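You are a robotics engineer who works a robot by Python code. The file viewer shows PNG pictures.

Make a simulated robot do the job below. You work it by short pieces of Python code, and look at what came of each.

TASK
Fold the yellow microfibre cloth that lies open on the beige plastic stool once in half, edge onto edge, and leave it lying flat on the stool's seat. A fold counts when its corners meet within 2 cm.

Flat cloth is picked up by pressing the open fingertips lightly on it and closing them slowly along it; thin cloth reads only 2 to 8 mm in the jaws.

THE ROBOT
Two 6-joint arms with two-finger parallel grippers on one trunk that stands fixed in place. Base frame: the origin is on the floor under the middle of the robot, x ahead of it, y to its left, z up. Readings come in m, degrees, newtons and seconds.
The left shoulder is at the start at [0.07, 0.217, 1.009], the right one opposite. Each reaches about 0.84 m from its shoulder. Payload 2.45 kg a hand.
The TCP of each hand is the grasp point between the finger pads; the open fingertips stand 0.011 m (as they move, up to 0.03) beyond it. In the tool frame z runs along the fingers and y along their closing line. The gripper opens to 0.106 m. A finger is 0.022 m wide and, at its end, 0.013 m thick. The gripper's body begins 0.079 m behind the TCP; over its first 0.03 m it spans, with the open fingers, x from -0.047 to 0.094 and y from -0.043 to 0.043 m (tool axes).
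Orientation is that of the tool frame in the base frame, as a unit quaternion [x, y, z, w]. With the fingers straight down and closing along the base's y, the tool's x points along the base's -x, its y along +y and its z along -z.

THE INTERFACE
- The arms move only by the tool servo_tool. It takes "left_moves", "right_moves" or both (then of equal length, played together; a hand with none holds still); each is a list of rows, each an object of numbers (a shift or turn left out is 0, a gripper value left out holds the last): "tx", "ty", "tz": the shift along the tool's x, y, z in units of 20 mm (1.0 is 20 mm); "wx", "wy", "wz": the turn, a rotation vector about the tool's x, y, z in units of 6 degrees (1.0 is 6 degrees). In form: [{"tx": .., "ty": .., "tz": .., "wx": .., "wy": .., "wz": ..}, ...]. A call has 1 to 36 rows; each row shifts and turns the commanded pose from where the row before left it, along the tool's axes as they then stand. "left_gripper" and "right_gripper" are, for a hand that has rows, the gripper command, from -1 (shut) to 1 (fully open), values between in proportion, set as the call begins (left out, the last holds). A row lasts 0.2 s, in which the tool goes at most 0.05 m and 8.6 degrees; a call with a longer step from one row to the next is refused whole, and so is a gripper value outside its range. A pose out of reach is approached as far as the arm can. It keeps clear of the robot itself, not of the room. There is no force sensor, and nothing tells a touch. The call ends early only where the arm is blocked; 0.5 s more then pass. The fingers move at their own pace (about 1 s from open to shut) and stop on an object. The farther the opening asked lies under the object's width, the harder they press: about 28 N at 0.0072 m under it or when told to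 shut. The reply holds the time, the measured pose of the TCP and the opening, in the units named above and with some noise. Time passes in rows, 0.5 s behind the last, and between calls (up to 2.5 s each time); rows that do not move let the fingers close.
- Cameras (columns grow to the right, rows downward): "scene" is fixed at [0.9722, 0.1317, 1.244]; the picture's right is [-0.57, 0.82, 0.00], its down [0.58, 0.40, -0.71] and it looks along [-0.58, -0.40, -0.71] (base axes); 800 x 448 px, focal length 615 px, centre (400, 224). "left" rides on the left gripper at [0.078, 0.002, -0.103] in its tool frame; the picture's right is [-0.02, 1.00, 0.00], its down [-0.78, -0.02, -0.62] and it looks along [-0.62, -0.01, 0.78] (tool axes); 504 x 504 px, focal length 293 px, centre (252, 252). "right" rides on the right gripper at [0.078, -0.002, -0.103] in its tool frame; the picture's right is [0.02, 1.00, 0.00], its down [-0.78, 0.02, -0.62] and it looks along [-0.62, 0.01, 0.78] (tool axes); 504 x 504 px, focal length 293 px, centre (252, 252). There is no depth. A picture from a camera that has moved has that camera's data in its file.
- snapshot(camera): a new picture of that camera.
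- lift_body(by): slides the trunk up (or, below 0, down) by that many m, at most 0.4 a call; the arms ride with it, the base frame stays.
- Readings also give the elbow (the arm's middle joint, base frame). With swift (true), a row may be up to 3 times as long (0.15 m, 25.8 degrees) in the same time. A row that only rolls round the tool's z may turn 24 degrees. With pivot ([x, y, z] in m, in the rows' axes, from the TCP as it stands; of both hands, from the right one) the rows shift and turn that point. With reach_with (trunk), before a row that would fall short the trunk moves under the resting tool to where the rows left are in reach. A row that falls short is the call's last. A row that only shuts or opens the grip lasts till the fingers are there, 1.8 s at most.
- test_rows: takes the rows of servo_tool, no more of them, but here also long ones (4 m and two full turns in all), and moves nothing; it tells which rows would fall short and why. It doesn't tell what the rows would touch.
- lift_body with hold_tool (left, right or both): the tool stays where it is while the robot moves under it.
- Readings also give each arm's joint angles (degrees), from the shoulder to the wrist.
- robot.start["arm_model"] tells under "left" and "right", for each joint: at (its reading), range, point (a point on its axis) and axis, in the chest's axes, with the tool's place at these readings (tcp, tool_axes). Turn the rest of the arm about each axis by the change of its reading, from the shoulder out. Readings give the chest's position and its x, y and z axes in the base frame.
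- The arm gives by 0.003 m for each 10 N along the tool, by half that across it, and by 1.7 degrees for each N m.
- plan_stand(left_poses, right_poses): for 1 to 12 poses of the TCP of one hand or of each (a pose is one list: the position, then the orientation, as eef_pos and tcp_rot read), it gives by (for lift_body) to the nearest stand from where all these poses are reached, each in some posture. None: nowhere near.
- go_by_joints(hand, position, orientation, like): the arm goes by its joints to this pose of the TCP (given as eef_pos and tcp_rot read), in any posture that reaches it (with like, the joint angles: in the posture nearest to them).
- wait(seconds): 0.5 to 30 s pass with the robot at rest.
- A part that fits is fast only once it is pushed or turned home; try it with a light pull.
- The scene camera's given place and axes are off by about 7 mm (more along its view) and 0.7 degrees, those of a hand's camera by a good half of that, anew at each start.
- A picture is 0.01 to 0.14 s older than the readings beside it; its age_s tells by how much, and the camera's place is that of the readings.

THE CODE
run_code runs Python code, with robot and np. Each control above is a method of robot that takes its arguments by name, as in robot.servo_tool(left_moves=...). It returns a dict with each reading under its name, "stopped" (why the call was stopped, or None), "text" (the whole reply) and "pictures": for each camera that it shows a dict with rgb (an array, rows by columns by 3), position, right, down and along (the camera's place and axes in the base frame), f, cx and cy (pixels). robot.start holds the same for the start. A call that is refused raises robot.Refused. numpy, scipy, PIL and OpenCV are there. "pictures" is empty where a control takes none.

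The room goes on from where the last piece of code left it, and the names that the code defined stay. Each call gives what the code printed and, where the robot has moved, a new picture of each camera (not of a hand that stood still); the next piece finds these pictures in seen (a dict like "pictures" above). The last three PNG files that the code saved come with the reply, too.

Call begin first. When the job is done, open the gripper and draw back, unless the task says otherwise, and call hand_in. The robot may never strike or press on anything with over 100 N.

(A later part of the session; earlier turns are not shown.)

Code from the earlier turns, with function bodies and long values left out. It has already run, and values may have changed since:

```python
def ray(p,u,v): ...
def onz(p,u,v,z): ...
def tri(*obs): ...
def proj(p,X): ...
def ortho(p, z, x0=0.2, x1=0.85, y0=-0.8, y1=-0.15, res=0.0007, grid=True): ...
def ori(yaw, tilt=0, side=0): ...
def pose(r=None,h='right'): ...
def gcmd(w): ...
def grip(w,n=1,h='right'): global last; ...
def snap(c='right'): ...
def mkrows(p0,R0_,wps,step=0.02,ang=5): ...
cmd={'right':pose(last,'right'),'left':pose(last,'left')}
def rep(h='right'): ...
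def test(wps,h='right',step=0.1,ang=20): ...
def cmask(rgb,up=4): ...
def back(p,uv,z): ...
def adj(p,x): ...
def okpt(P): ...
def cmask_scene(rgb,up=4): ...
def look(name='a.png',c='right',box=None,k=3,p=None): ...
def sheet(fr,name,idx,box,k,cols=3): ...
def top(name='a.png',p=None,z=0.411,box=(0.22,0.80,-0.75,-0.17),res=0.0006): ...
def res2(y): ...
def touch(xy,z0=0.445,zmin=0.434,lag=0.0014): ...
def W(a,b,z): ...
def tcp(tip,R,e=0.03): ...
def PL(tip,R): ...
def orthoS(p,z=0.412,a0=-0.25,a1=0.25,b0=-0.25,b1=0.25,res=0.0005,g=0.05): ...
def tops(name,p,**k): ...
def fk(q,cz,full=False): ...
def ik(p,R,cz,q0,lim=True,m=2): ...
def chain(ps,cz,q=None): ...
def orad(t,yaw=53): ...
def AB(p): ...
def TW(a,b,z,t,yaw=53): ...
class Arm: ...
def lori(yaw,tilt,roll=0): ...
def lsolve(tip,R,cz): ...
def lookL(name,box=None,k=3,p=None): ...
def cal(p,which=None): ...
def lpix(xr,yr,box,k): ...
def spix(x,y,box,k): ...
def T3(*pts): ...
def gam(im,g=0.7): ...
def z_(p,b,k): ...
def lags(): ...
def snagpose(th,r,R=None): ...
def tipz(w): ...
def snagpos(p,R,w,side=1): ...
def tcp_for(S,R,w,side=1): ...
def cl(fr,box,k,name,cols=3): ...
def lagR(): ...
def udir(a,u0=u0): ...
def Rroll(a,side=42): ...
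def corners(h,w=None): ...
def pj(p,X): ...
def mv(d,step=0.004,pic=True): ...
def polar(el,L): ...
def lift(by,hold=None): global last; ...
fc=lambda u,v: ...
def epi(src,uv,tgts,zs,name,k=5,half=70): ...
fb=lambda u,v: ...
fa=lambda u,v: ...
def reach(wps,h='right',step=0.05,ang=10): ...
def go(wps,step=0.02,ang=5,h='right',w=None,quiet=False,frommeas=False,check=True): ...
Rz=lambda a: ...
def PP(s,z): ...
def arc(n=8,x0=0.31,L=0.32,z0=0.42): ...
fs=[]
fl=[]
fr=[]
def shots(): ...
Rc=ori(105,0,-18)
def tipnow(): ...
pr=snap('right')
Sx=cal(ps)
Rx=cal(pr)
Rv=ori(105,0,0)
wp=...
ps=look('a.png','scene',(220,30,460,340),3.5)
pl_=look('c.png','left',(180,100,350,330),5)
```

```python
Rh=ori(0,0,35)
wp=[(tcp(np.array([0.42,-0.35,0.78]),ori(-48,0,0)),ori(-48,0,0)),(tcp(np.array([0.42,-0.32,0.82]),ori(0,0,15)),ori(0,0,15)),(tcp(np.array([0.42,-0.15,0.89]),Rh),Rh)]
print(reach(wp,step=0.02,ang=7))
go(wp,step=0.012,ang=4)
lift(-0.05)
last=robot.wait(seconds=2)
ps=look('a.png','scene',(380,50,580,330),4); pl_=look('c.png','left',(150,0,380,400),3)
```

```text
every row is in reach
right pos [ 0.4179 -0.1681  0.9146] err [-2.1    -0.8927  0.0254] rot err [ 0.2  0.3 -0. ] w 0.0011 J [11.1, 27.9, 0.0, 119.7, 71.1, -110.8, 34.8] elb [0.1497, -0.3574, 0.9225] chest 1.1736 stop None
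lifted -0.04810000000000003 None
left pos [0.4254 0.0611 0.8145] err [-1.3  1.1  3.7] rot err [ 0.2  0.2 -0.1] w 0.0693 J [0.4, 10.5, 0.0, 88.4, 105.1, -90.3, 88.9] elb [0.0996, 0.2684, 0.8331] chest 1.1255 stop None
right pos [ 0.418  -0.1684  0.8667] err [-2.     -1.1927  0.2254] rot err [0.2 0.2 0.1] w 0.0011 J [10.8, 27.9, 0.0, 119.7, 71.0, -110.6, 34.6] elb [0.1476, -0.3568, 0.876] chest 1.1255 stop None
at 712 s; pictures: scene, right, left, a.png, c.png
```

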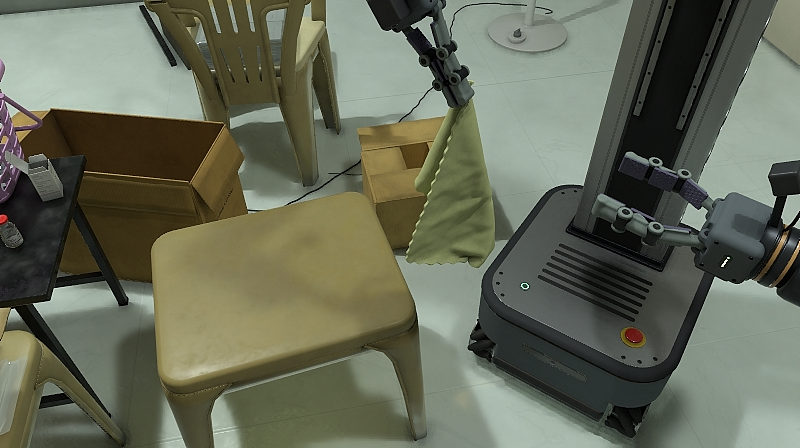

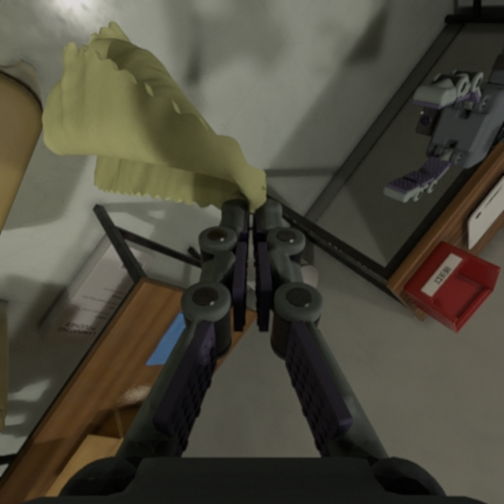

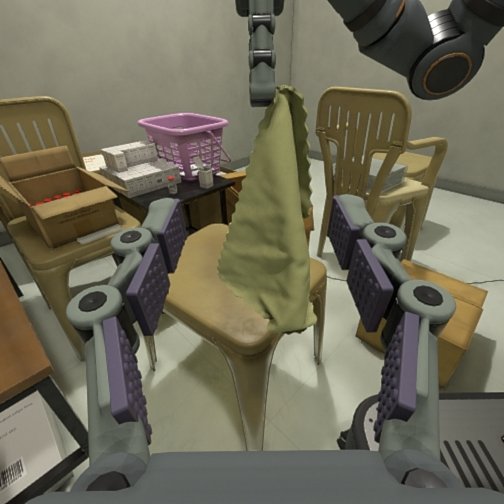

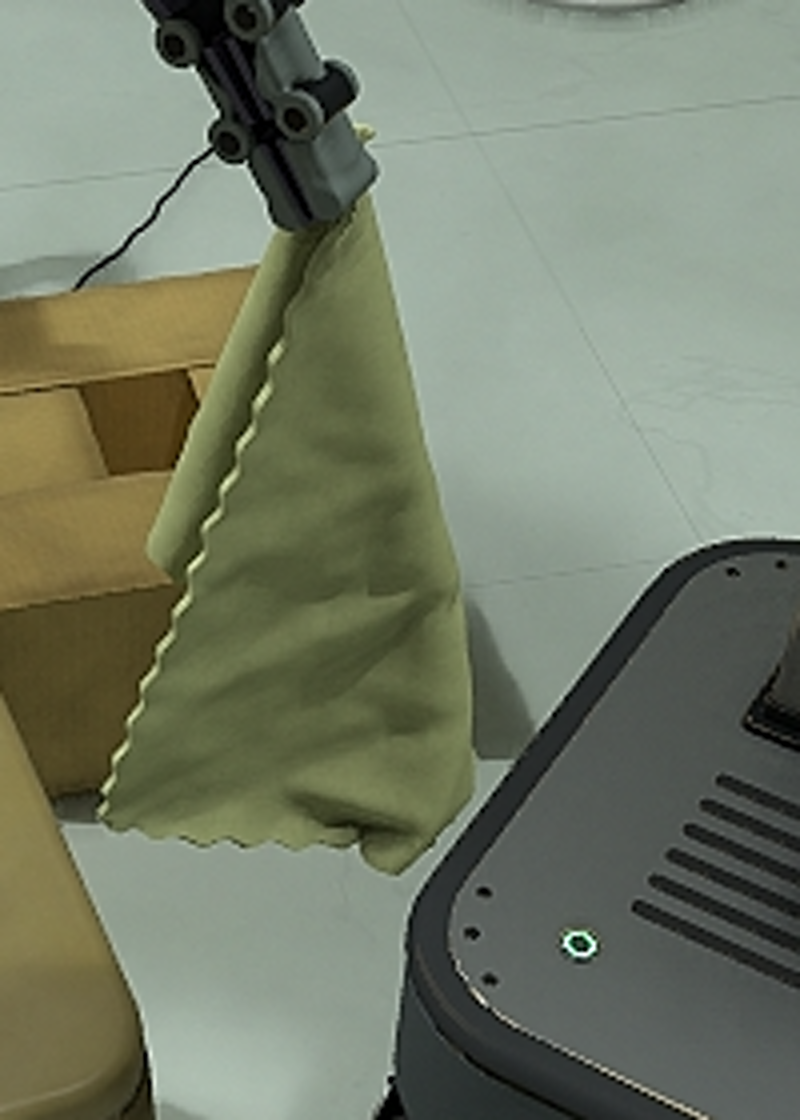

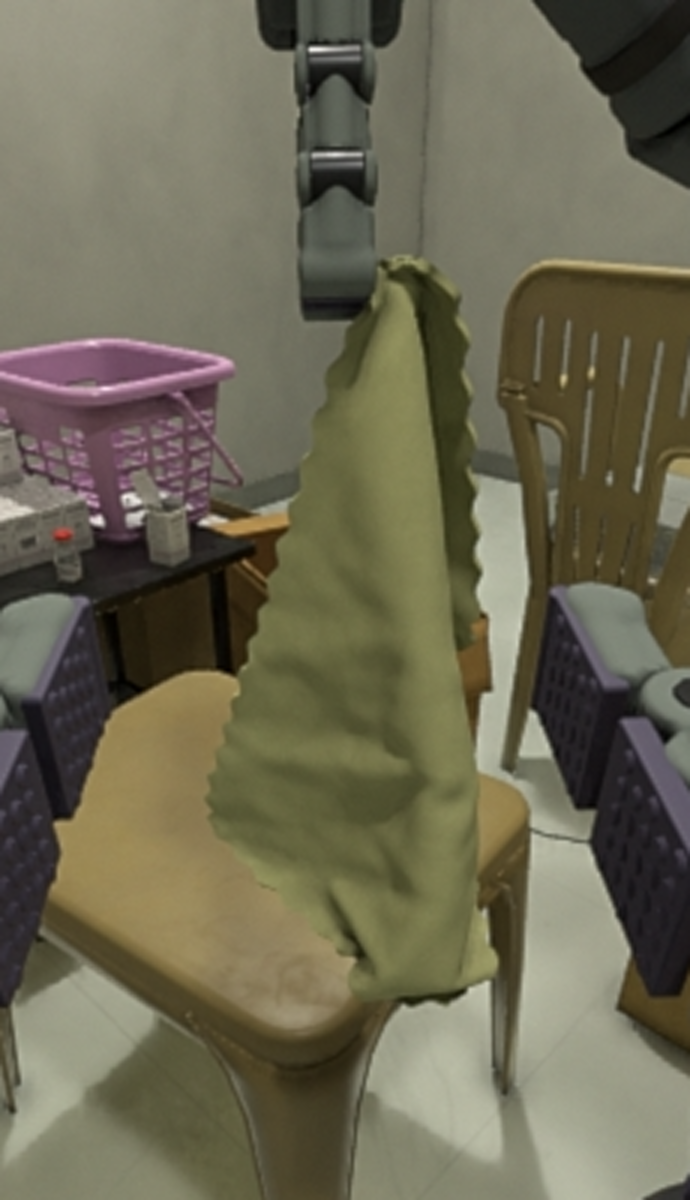

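```python
pr=snap('right');pl_=snap('left');ps=snap('scene')
look('a.png',box=(30,10,290,230),k=4.5,p=pr); look('c.png',box=(230,70,340,350),k=4,p=pl_)
Rx=cal(pr);Sx=cal(ps)
print('K2',tri((Rx,110,25),(pl_,308,213)))
print('ridge2',tri((Rx,48,148),(Sx,417.5,188.7)))
print('K4',tri((Sx,406,256),(pl_,220,269)))
```

```text
K2 (array([ 0.3521, -0.1648,  0.7147]), [np.float64(0.0043929409027415696), np.float64(0.00439294090274165)])
ridge2 (array([ 0.4209, -0.2162,  0.6734]), [np.float64(0.0008405777557939048), np.float64(0.0008405777557937722)])
K4 (array([ 0.4809, -0.1954,  0.603 ]), [np.float64(0.0016071198059165372), np.float64(0.0016071198059164013)])
at 713 s; pictures: a.png, c.png
```

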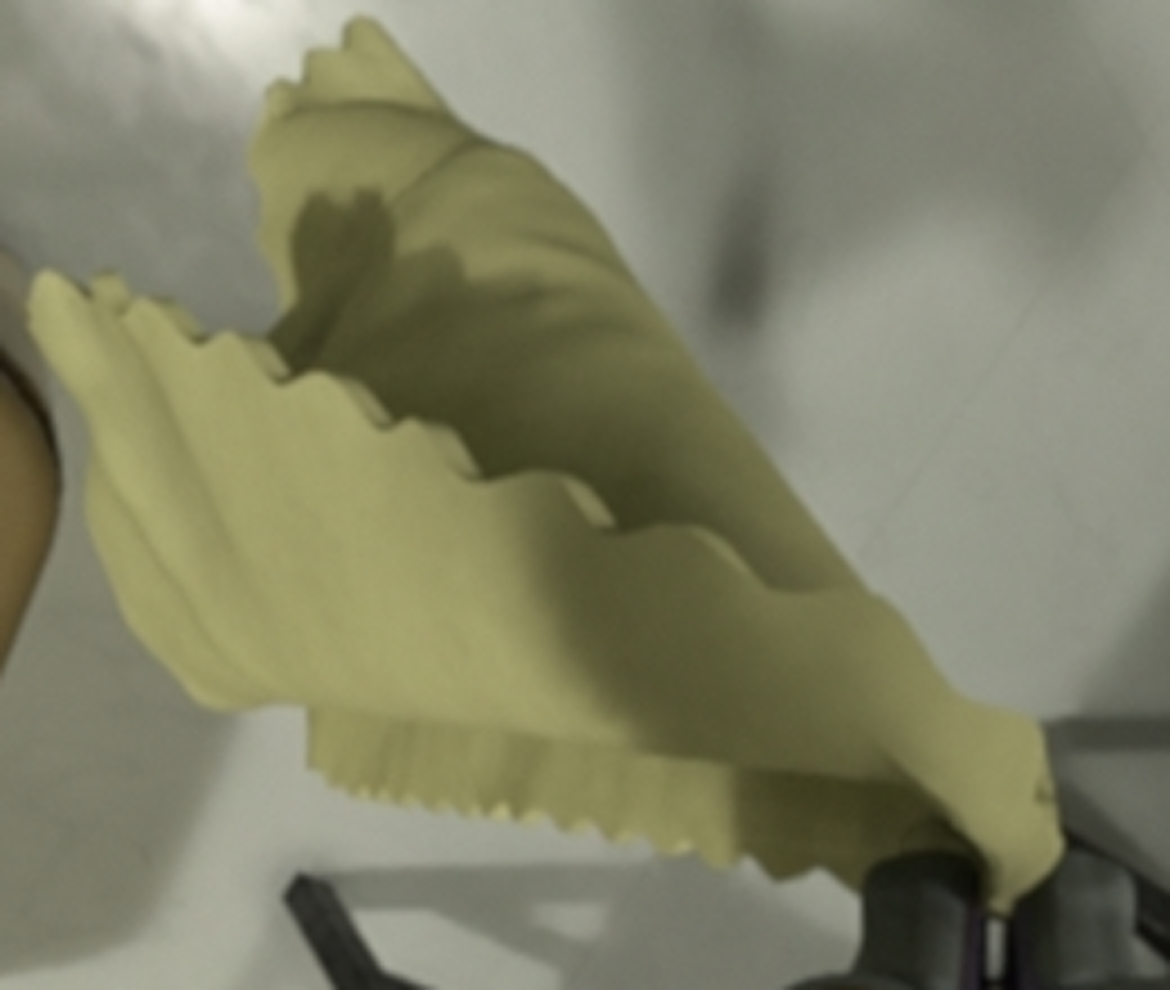

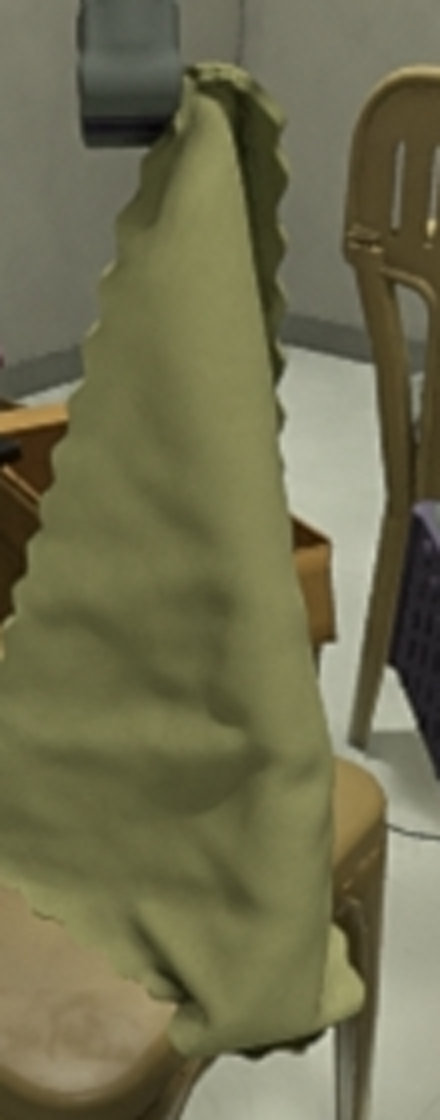

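```python
Rh=Rroll(65,35)
go([(tcp(np.array([0.42,-0.15,0.845]),Rh),Rh)],step=0.01,ang=3)
last=robot.wait(seconds=6)
pr=snap('right');pl_=snap('left');ps=snap('scene')
look('a.png',box=(60,0,400,260),k=3.5,p=pr); look('c.png',box=(170,60,370,350),k=4,p=pl_); look('b.png',box=(380,60,560,300),k=4.5,p=ps)
```

```text
right pos [ 0.4168 -0.1676  0.8686] err [-3.2    -0.3927 -0.9746] rot err [ 0.1 -0.2  0. ] w 0.0011 J [11.0, 27.8, 0.0, 120.1, 70.8, -110.9, 99.8] elb [0.1482, -0.3546, 0.8725] chest 1.1256 stop None
at 725 s; pictures: scene, right, a.png, c.png, b.png
```

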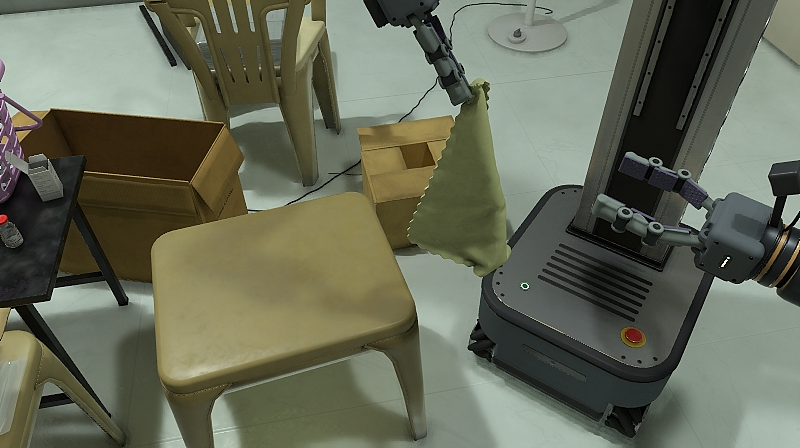

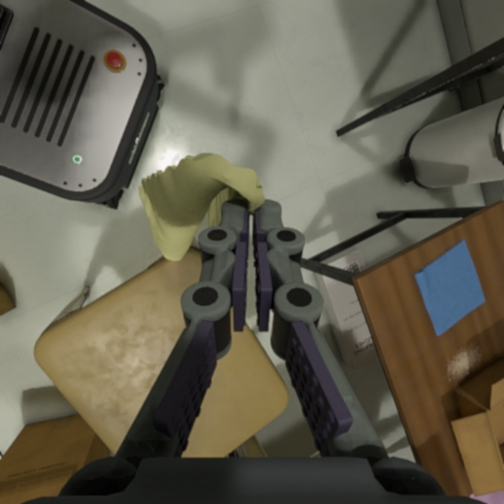

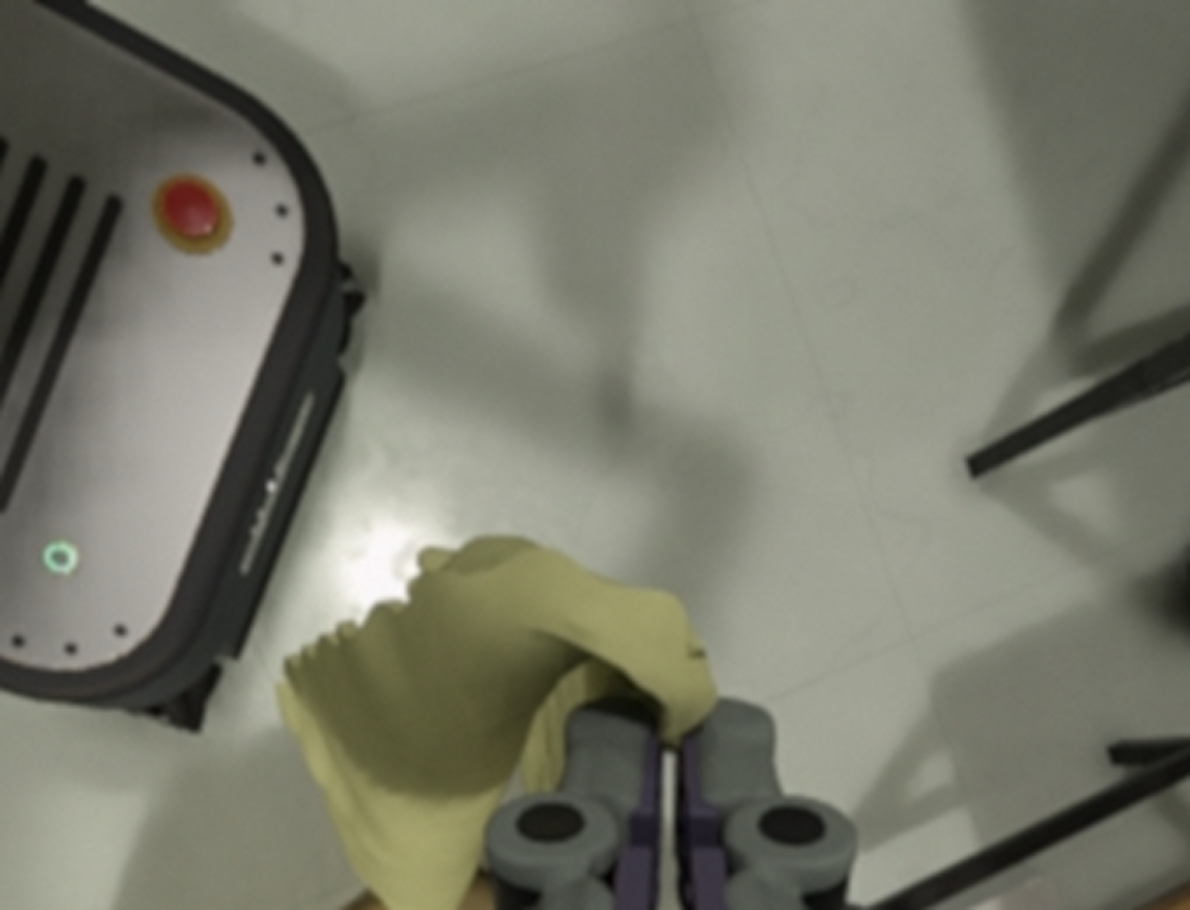

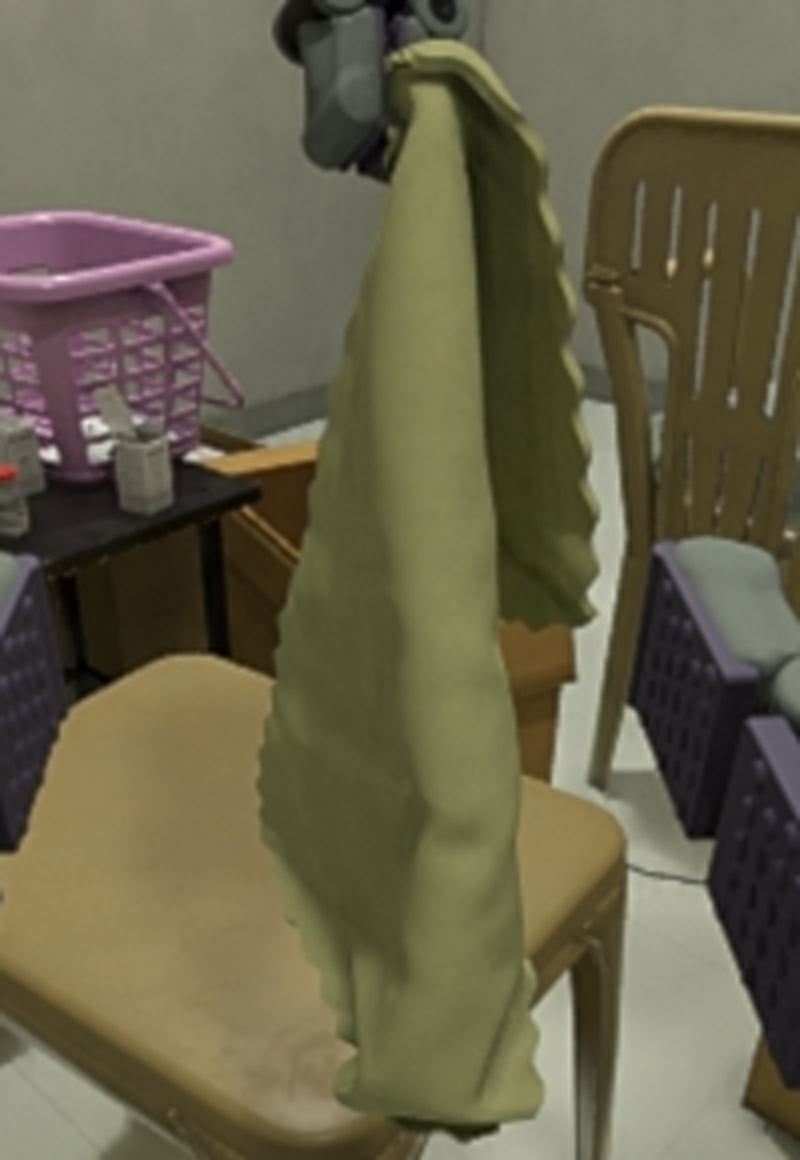

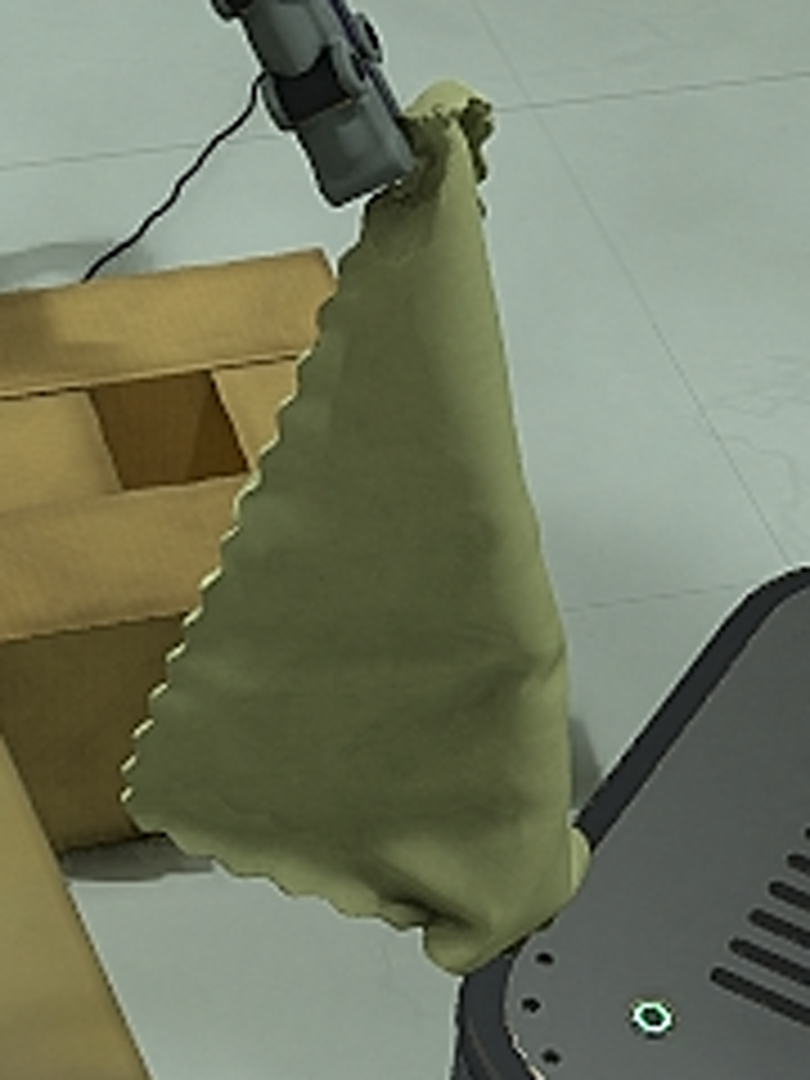

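```python
Rh=Rroll(95,42)
tipR=np.array([0.45,-0.085,0.85])
print(reach([(tcp(tipR,Rh),Rh)],step=0.01,ang=3))
RLa=lori(-75,100,-180)
print(reach([(np.array([0.39,0.06,0.70]),RLa)],h='left'))
go([(np.array([0.39,0.07,0.70]),RLa)],h='left',step=0.02,w=0.03)
go([(tcp(tipR,Rh),Rh)],step=0.008,ang=3)
last=robot.wait(seconds=8)
pr=snap('right');pl_=snap('left');ps=snap('scene')
look('a.png',box=(100,80,400,320),k=4,p=pr); look('c.png',box=(130,0,370,400),k=3,p=pl_); look('b.png',box=(400,80,620,330),k=4.5,p=ps)
```

```text
every row is in reach
every row is in reach
left pos [0.3895 0.0702 0.7048] err [-0.5  0.2  4.8] rot err [ 0.1  0.2 -0.1] w 0.0297 J [-8.8, 8.5, 0.0, 73.5, 113.4, -83.3, 63.1] elb [0.0518, 0.2588, 0.8306] chest 1.1256 stop None
right pos [ 0.4459 -0.1051  0.8729] err [-4.1    -0.0261  0.6057] rot err [ 0.1 -0.3  0. ] w 0.0011 J [15.7, 10.4, 0.0, 114.2, 60.4, -114.9, 126.7] elb [0.1789, -0.2682, 0.8528] chest 1.1256 stop None
at 739 s; pictures: scene, right, left, a.png, c.png, b.png
```

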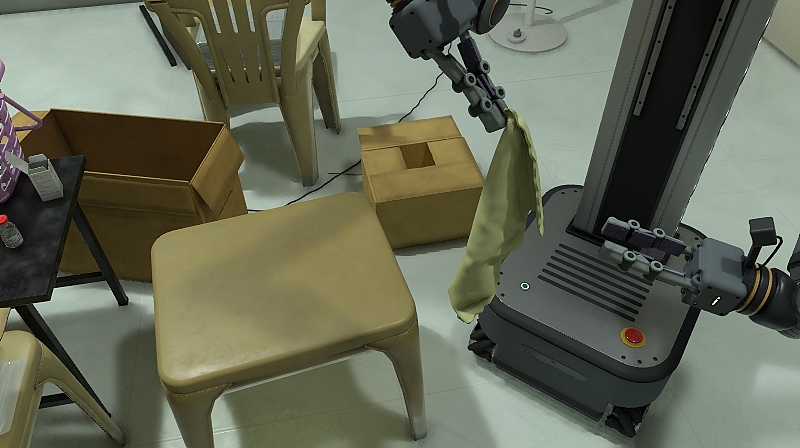

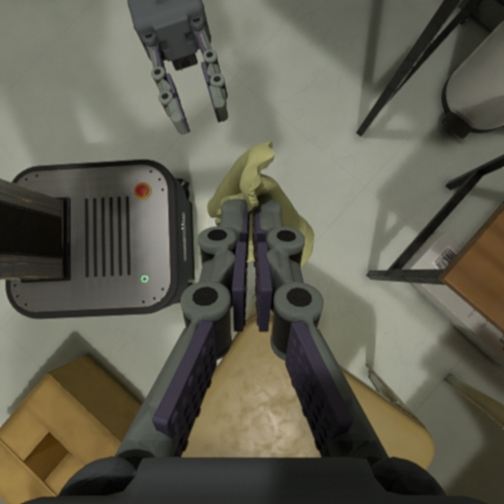

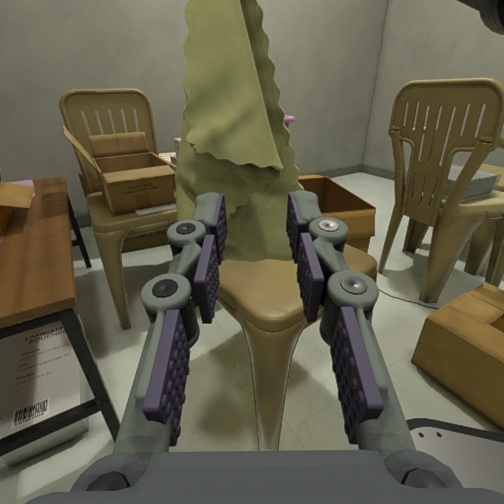

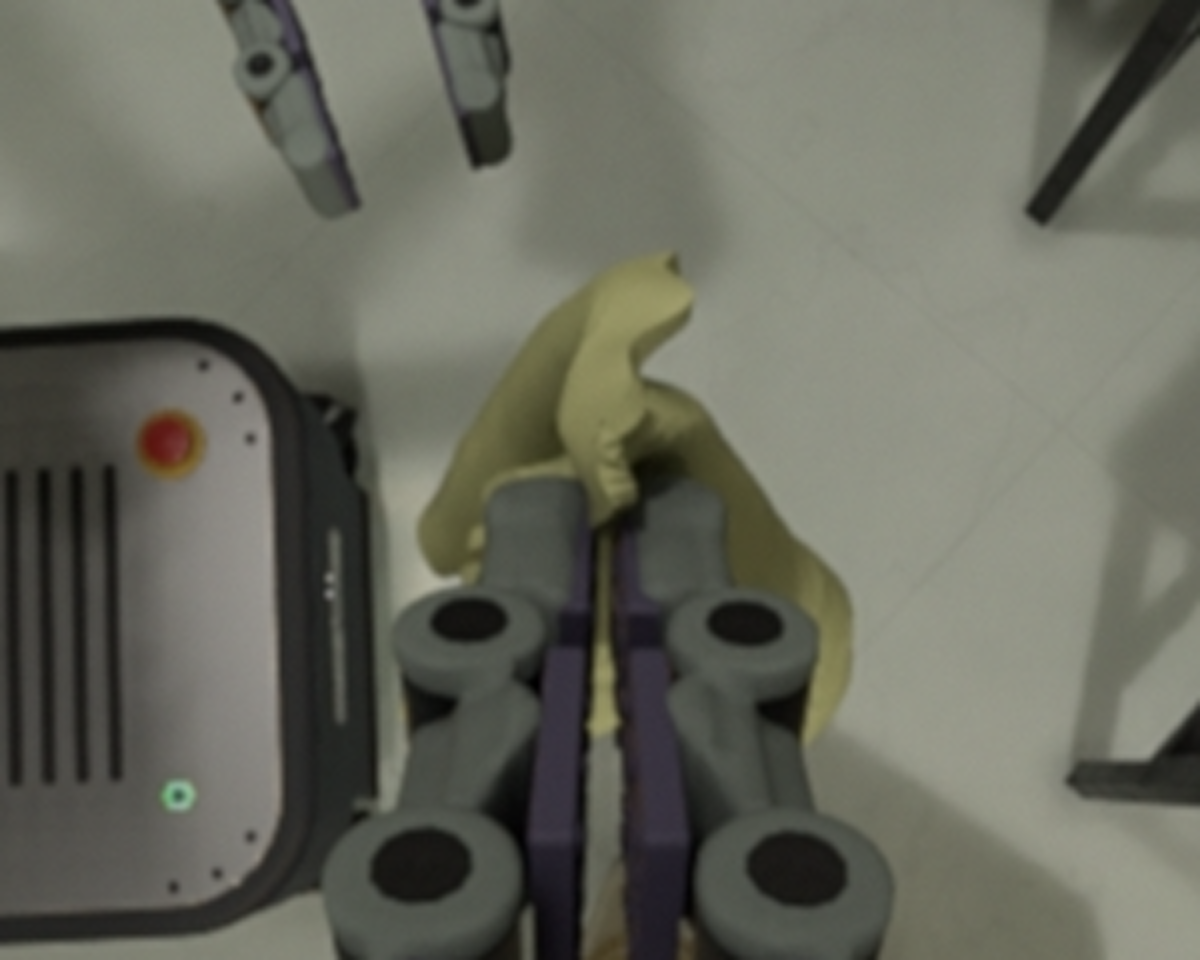

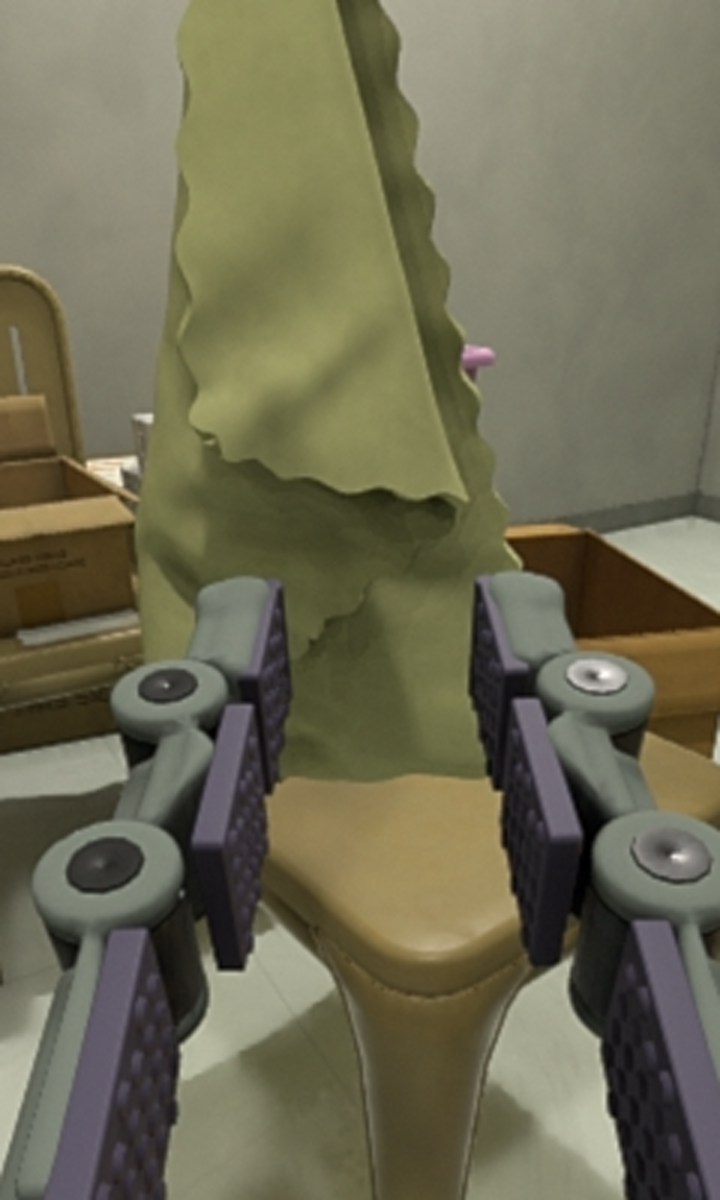

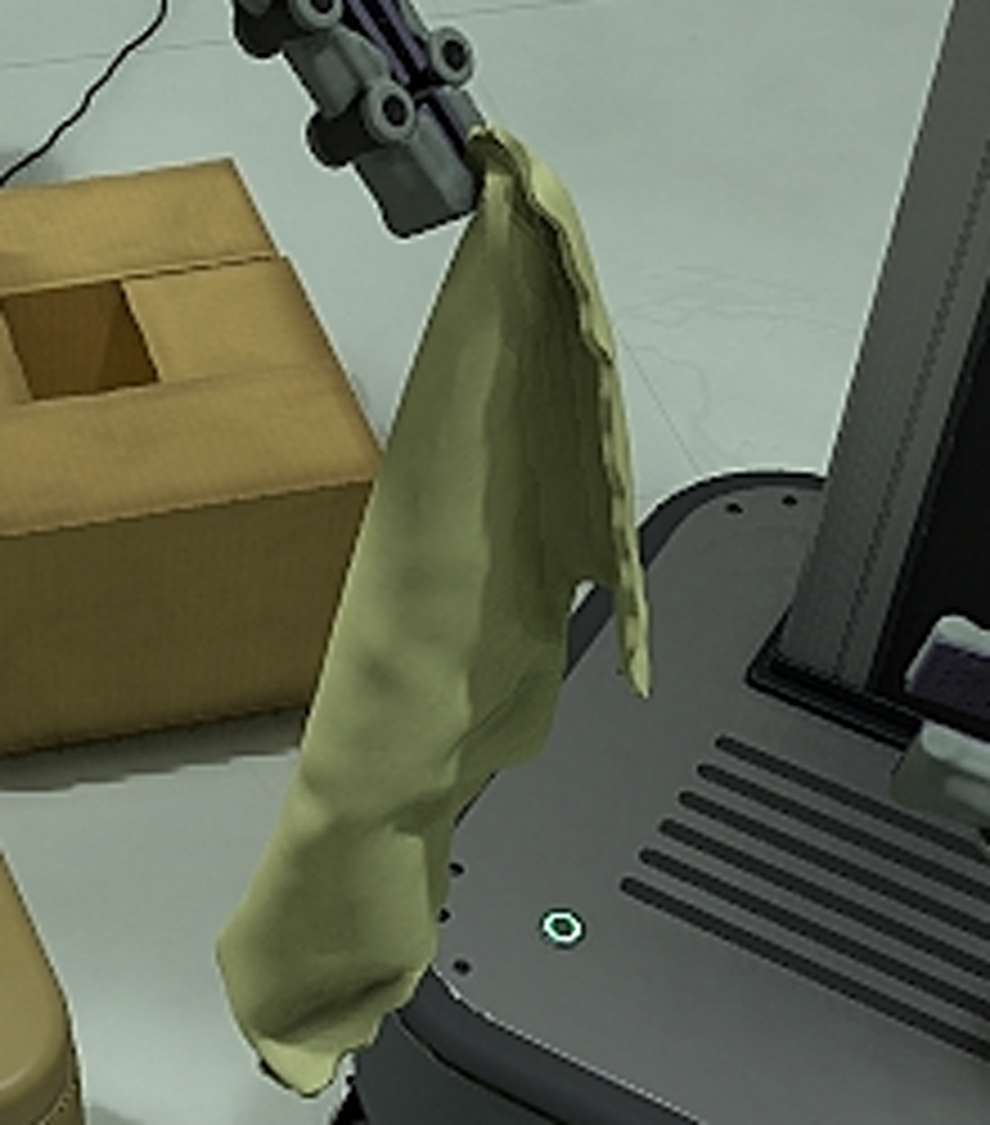

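```python
Rh=Rroll(75,42)
go([(tcp(tipR,Rh),Rh)],step=0.008,ang=1.5)
fr=[]
for i in range(9):
    last=robot.wait(seconds=0.6); fr.append(snap('right')['rgb'])
cl(fr,(130,100,350,300),2.2,'a.png',3)
```

```text
right pos [ 0.4484 -0.1067  0.8713] err [-1.6    -1.6261 -0.9943] rot err [0.1 0.2 0.1] w 0.0011 J [16.0, 10.0, 0.0, 113.6, 59.9, -115.1, 106.5] elb [0.1767, -0.2694, 0.8543] chest 1.1256 stop None
at 750 s; pictures: scene, right, a.png
```

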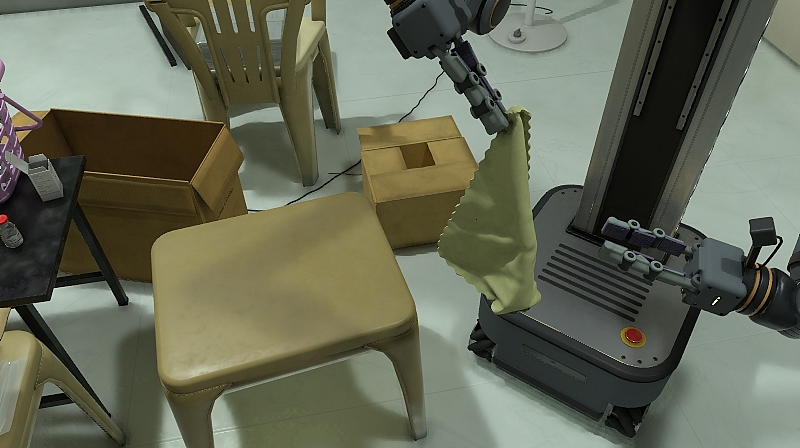

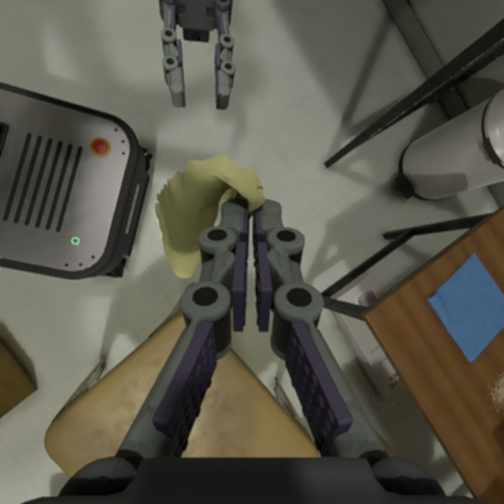

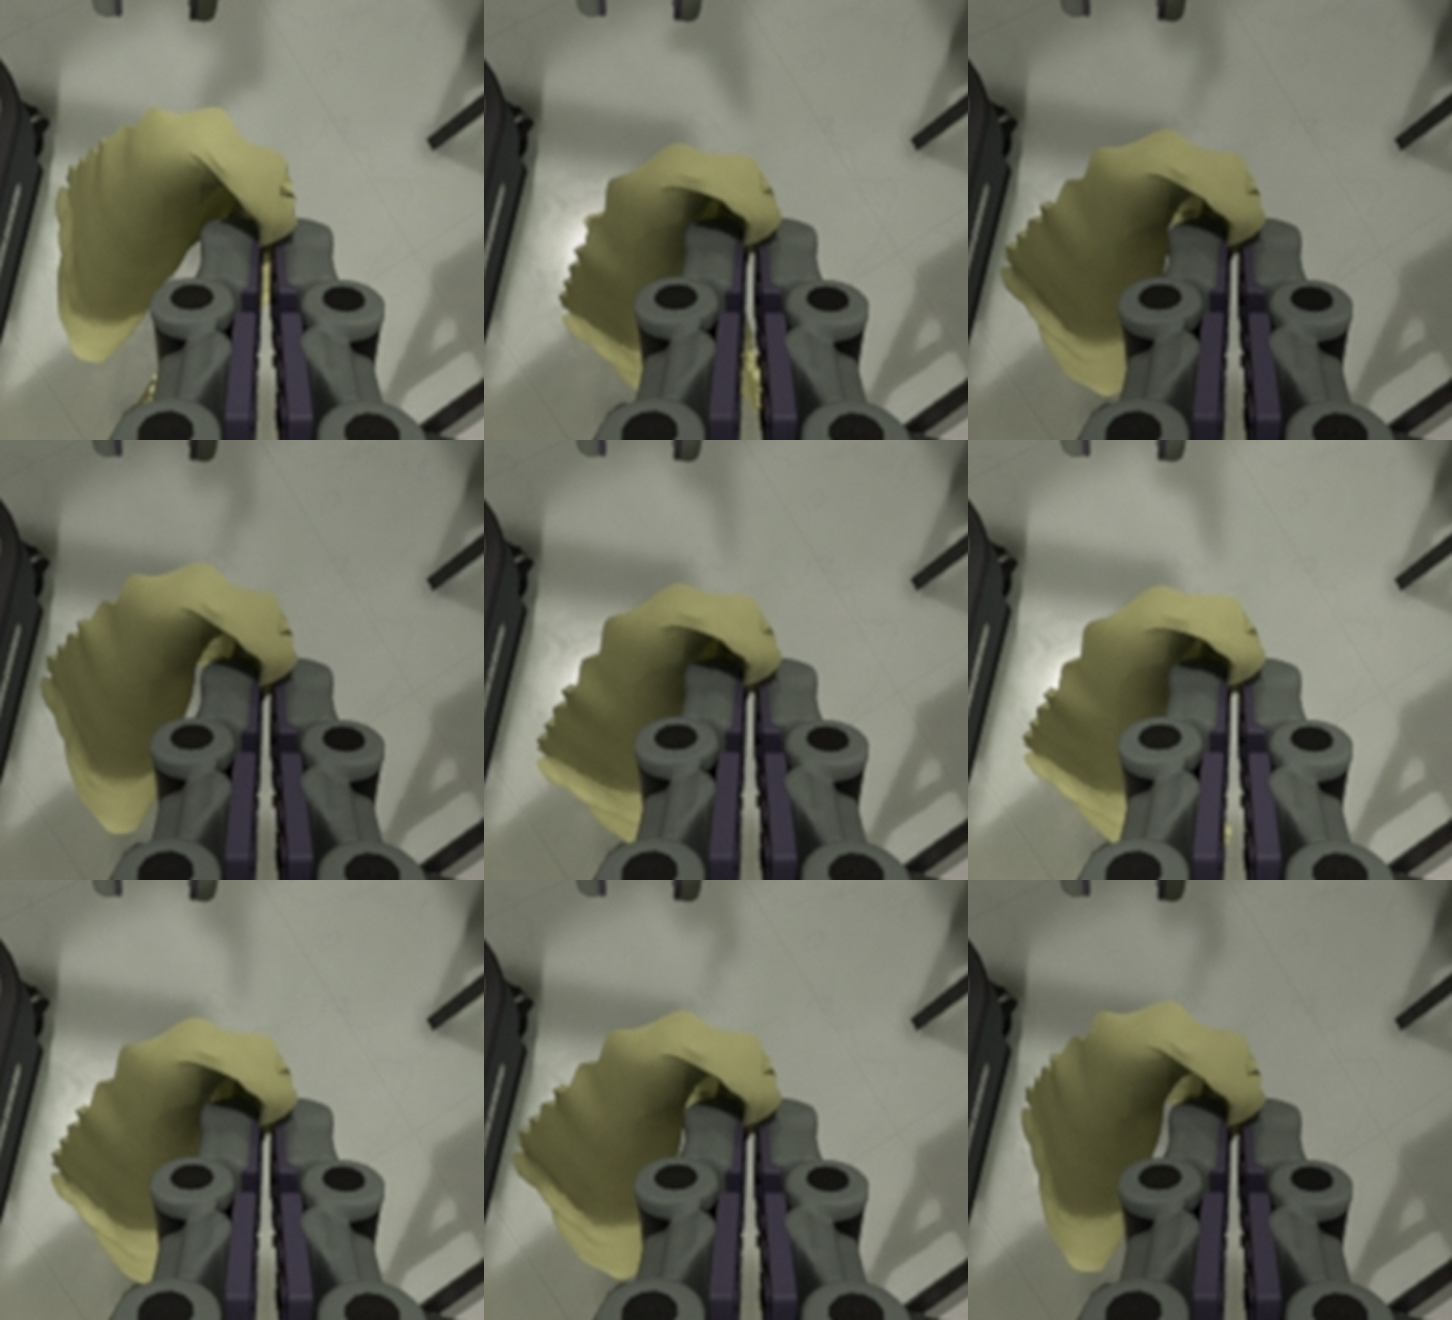

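```python
Rh=Rroll(81,42)
go([(tcp(tipR,Rh),Rh)],step=0.008,ang=0.5)
last=robot.wait(seconds=25)
fr=[];fl=[];pcs=[]
for i in range(3):
    last=robot.wait(seconds=0.6); pr=snap('right');pl_=snap('left'); fr.append(pr['rgb']);fl.append(pl_['rgb']);pcs.append((pr,pl_))
cl(fr,(130,100,330,300),2.4,'a.png',3); cl(fl,(170,0,330,260),3,'b.png',3)
```

```text
right pos [ 0.4464 -0.1059  0.8713] err [-3.6    -0.8261 -0.9943] rot err [ 0.2 -0.2  0.4] w 0.0011 J [15.7, 10.2, 0.0, 114.1, 60.2, -114.9, 112.3] elb [0.1768, -0.273, 0.8516] chest 1.1256 stop None
at 780 s; pictures: scene, right, a.png, b.png
```

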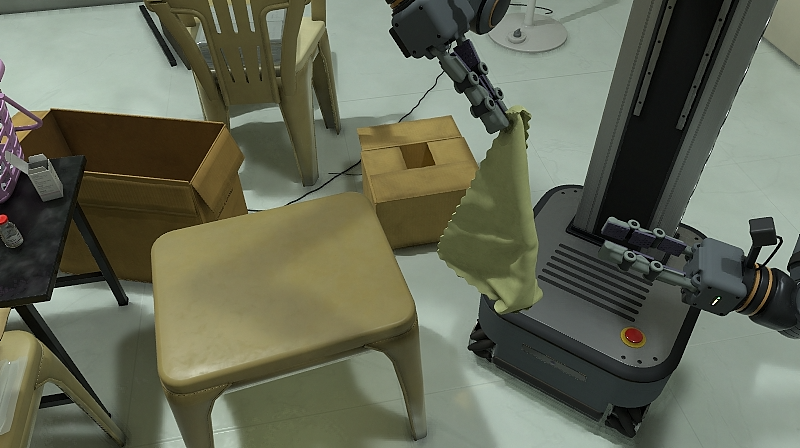

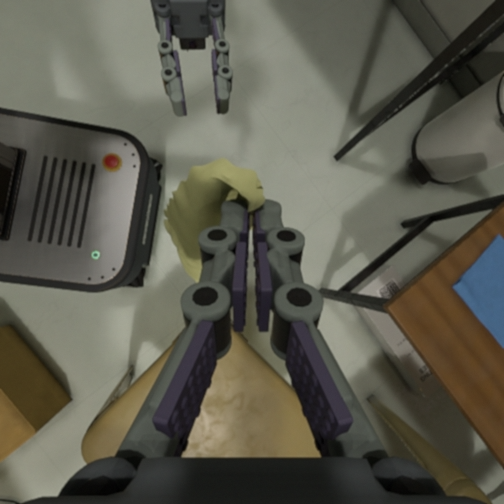

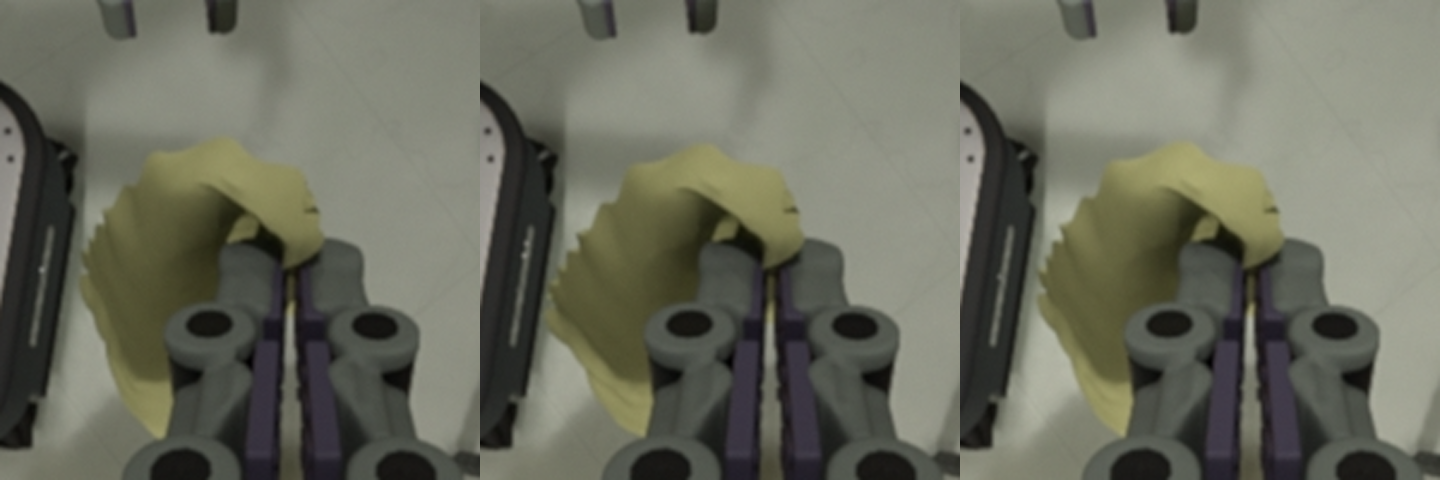

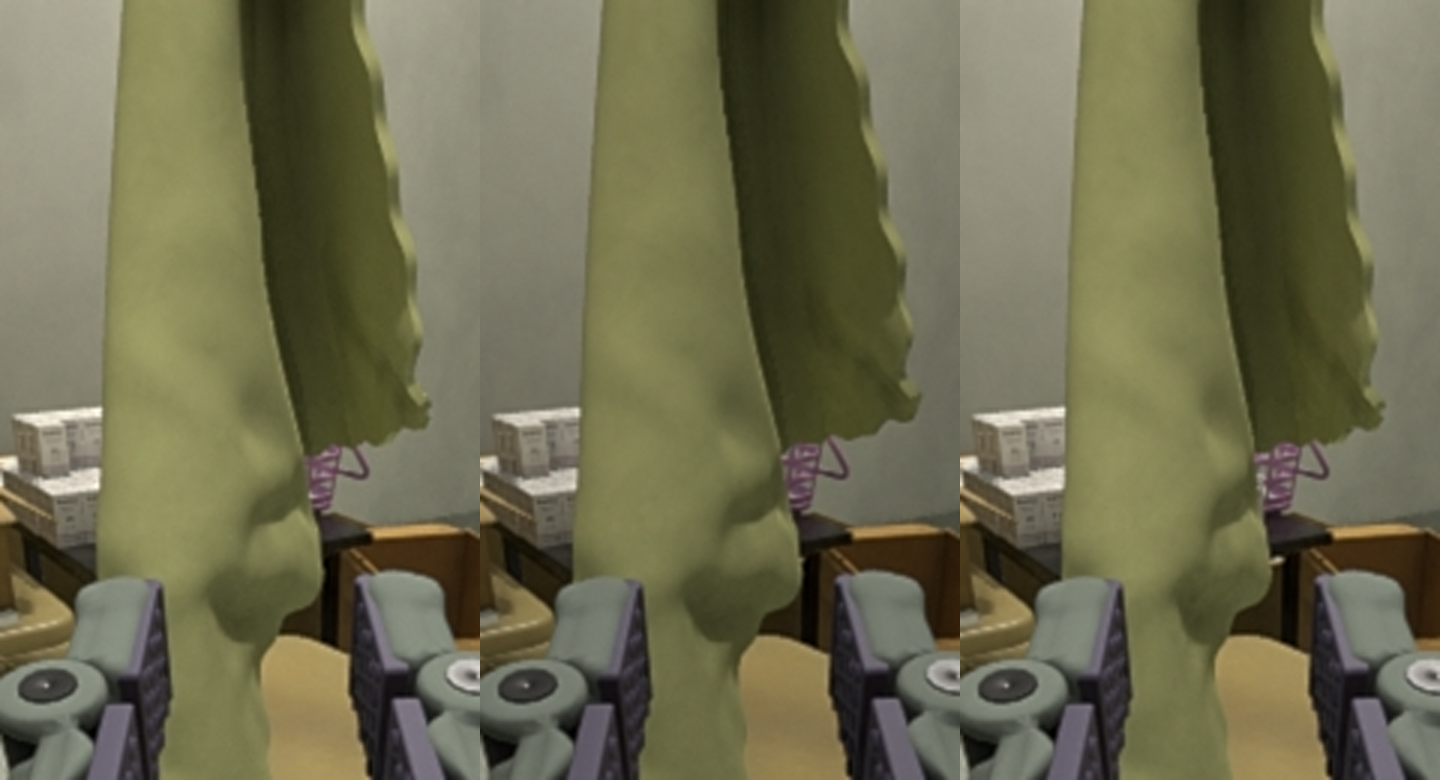

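```python
pr,pl_=pcs[-1]
K2,res=tri((cal(pr),163.5,222),(pl_,311.5,137)); print(K2,res)
print('ridge',tri((cal(pr),196,278),(pl_,268,148)))
for yw in (-65,-75,-85):
  for t in (100,110,120):
    Rt=lori(yw,t,-180); z=Rt.apply([0,0,1]); tip=K2+z*0.022+np.array([0,0,0.007])
    print(yw,t,reach([(tcp(tip-z*0.05,Rt),Rt),(tcp(tip,Rt),Rt)],h='left',step=0.02,ang=5)[:170])
```

```text
[ 0.381  -0.0773  0.7273] [np.float64(0.00260488502915054), np.float64(0.0026048850291506237)]
ridge (array([ 0.4208, -0.1215,  0.7113]), [np.float64(0.0035714439208367234), np.float64(0.0035714439208367216)])
-65 100 left hand would fall short: row 7, 8, 9 (row 7: the arm would meet the robot's body; short by 0.008 m and 0.0 degrees; the last pose is in reach with the trunk moved by 0
-65 110 left hand would fall short: row 7, 8, 9 (row 7: the arm would meet the robot's body; short by 0.003 m and 0.0 degrees; the last pose is in reach with the trunk moved by 0
-65 120 left hand would fall short: row 7, 8, 9 (row 7: the arm would meet the robot's body; short by 0.004 m and 0.0 degrees; no clear posture reaches the last pose from here; w
-75 100 left hand would fall short: row 8 (row 8: the arm would meet the robot's body; short by 0.017 m and 0.0 degrees; the last pose is in reach with the trunk moved by 0.1 m; 
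-75 110 left hand would fall short: row 8 (row 8: the arm would meet the robot's body; short by 0.015 m and 0.0 degrees; the last pose is in reach with the trunk moved by 0.05 m;
-75 120 left hand would fall short: row 9 (row 9: the arm would meet the robot's body; short by 0.017 m and 0.0 degrees; no clear posture reaches the last pose from here; it does
-85 100 every row is in reach
-85 110 every row is in reach
-85 120 left hand would fall short: row 8 (row 8: the arm would meet the robot's body; short by 0.006 m and 0.0 degrees; no clear posture reaches the last pose from here; it does
at 781 s; pictures: scene
```

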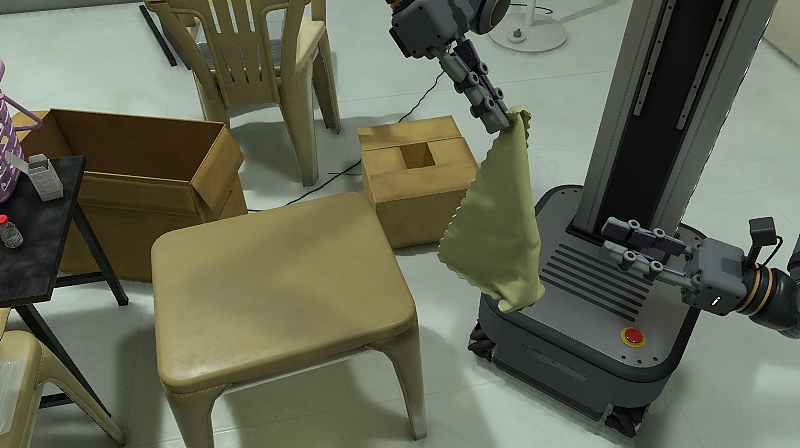

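```python
for tl,tp in [(50,(0.47,-0.035,0.84)),(54,(0.47,-0.035,0.84)),(58,(0.47,-0.03,0.84))]:
    Rh=Rroll(83,tl); t=reach([(tcp(np.array(tp),Rh),Rh)],step=0.005,ang=1); print(tl,t[:150])
    if 'every' in t: break
tipR=np.array(tp)
go([(np.array([0.38,0.10,0.70]),lori(-68,105,-180))],h='left',step=0.015)
go([(tcp(tipR,Rh),Rh)],step=0.002,ang=0.5)
last=robot.wait(seconds=20)
fr=[];fl=[];pcs=[]
for i in range(2):
    last=robot.wait(seconds=0.7); pr=snap('right');pl_=snap('left'); fr.append(pr['rgb']);fl.append(pl_['rgb']);pcs.append((pr,pl_))
cl(fr,(130,120,330,340),3.5,'a.png',2); cl(fl,(160,0,340,260),4,'b.png',2)
```

```text
50 every row is in reach
left pos [0.3788 0.1011 0.7023] err [-1.2  1.1  2.3] rot err [0.1 0.2 0.3] w 0.0297 J [-12.7, 10.7, 0.0, 72.2, 124.4, -82.2, 55.8] elb [0.0305, 0.2701, 0.8317] chest 1.1256 stop None
right pos [ 0.4669 -0.0577  0.8587] err [-3.1     0.2813 -0.5836] rot err [-0.1 -0.1  0.1] w 0.0011 J [15.8, 2.0, 0.0, 107.3, 56.9, -110.1, 109.6] elb [0.1797, -0.2254, 0.8492] chest 1.126 stop None
at 810 s; pictures: scene, right, left, a.png, b.png
```

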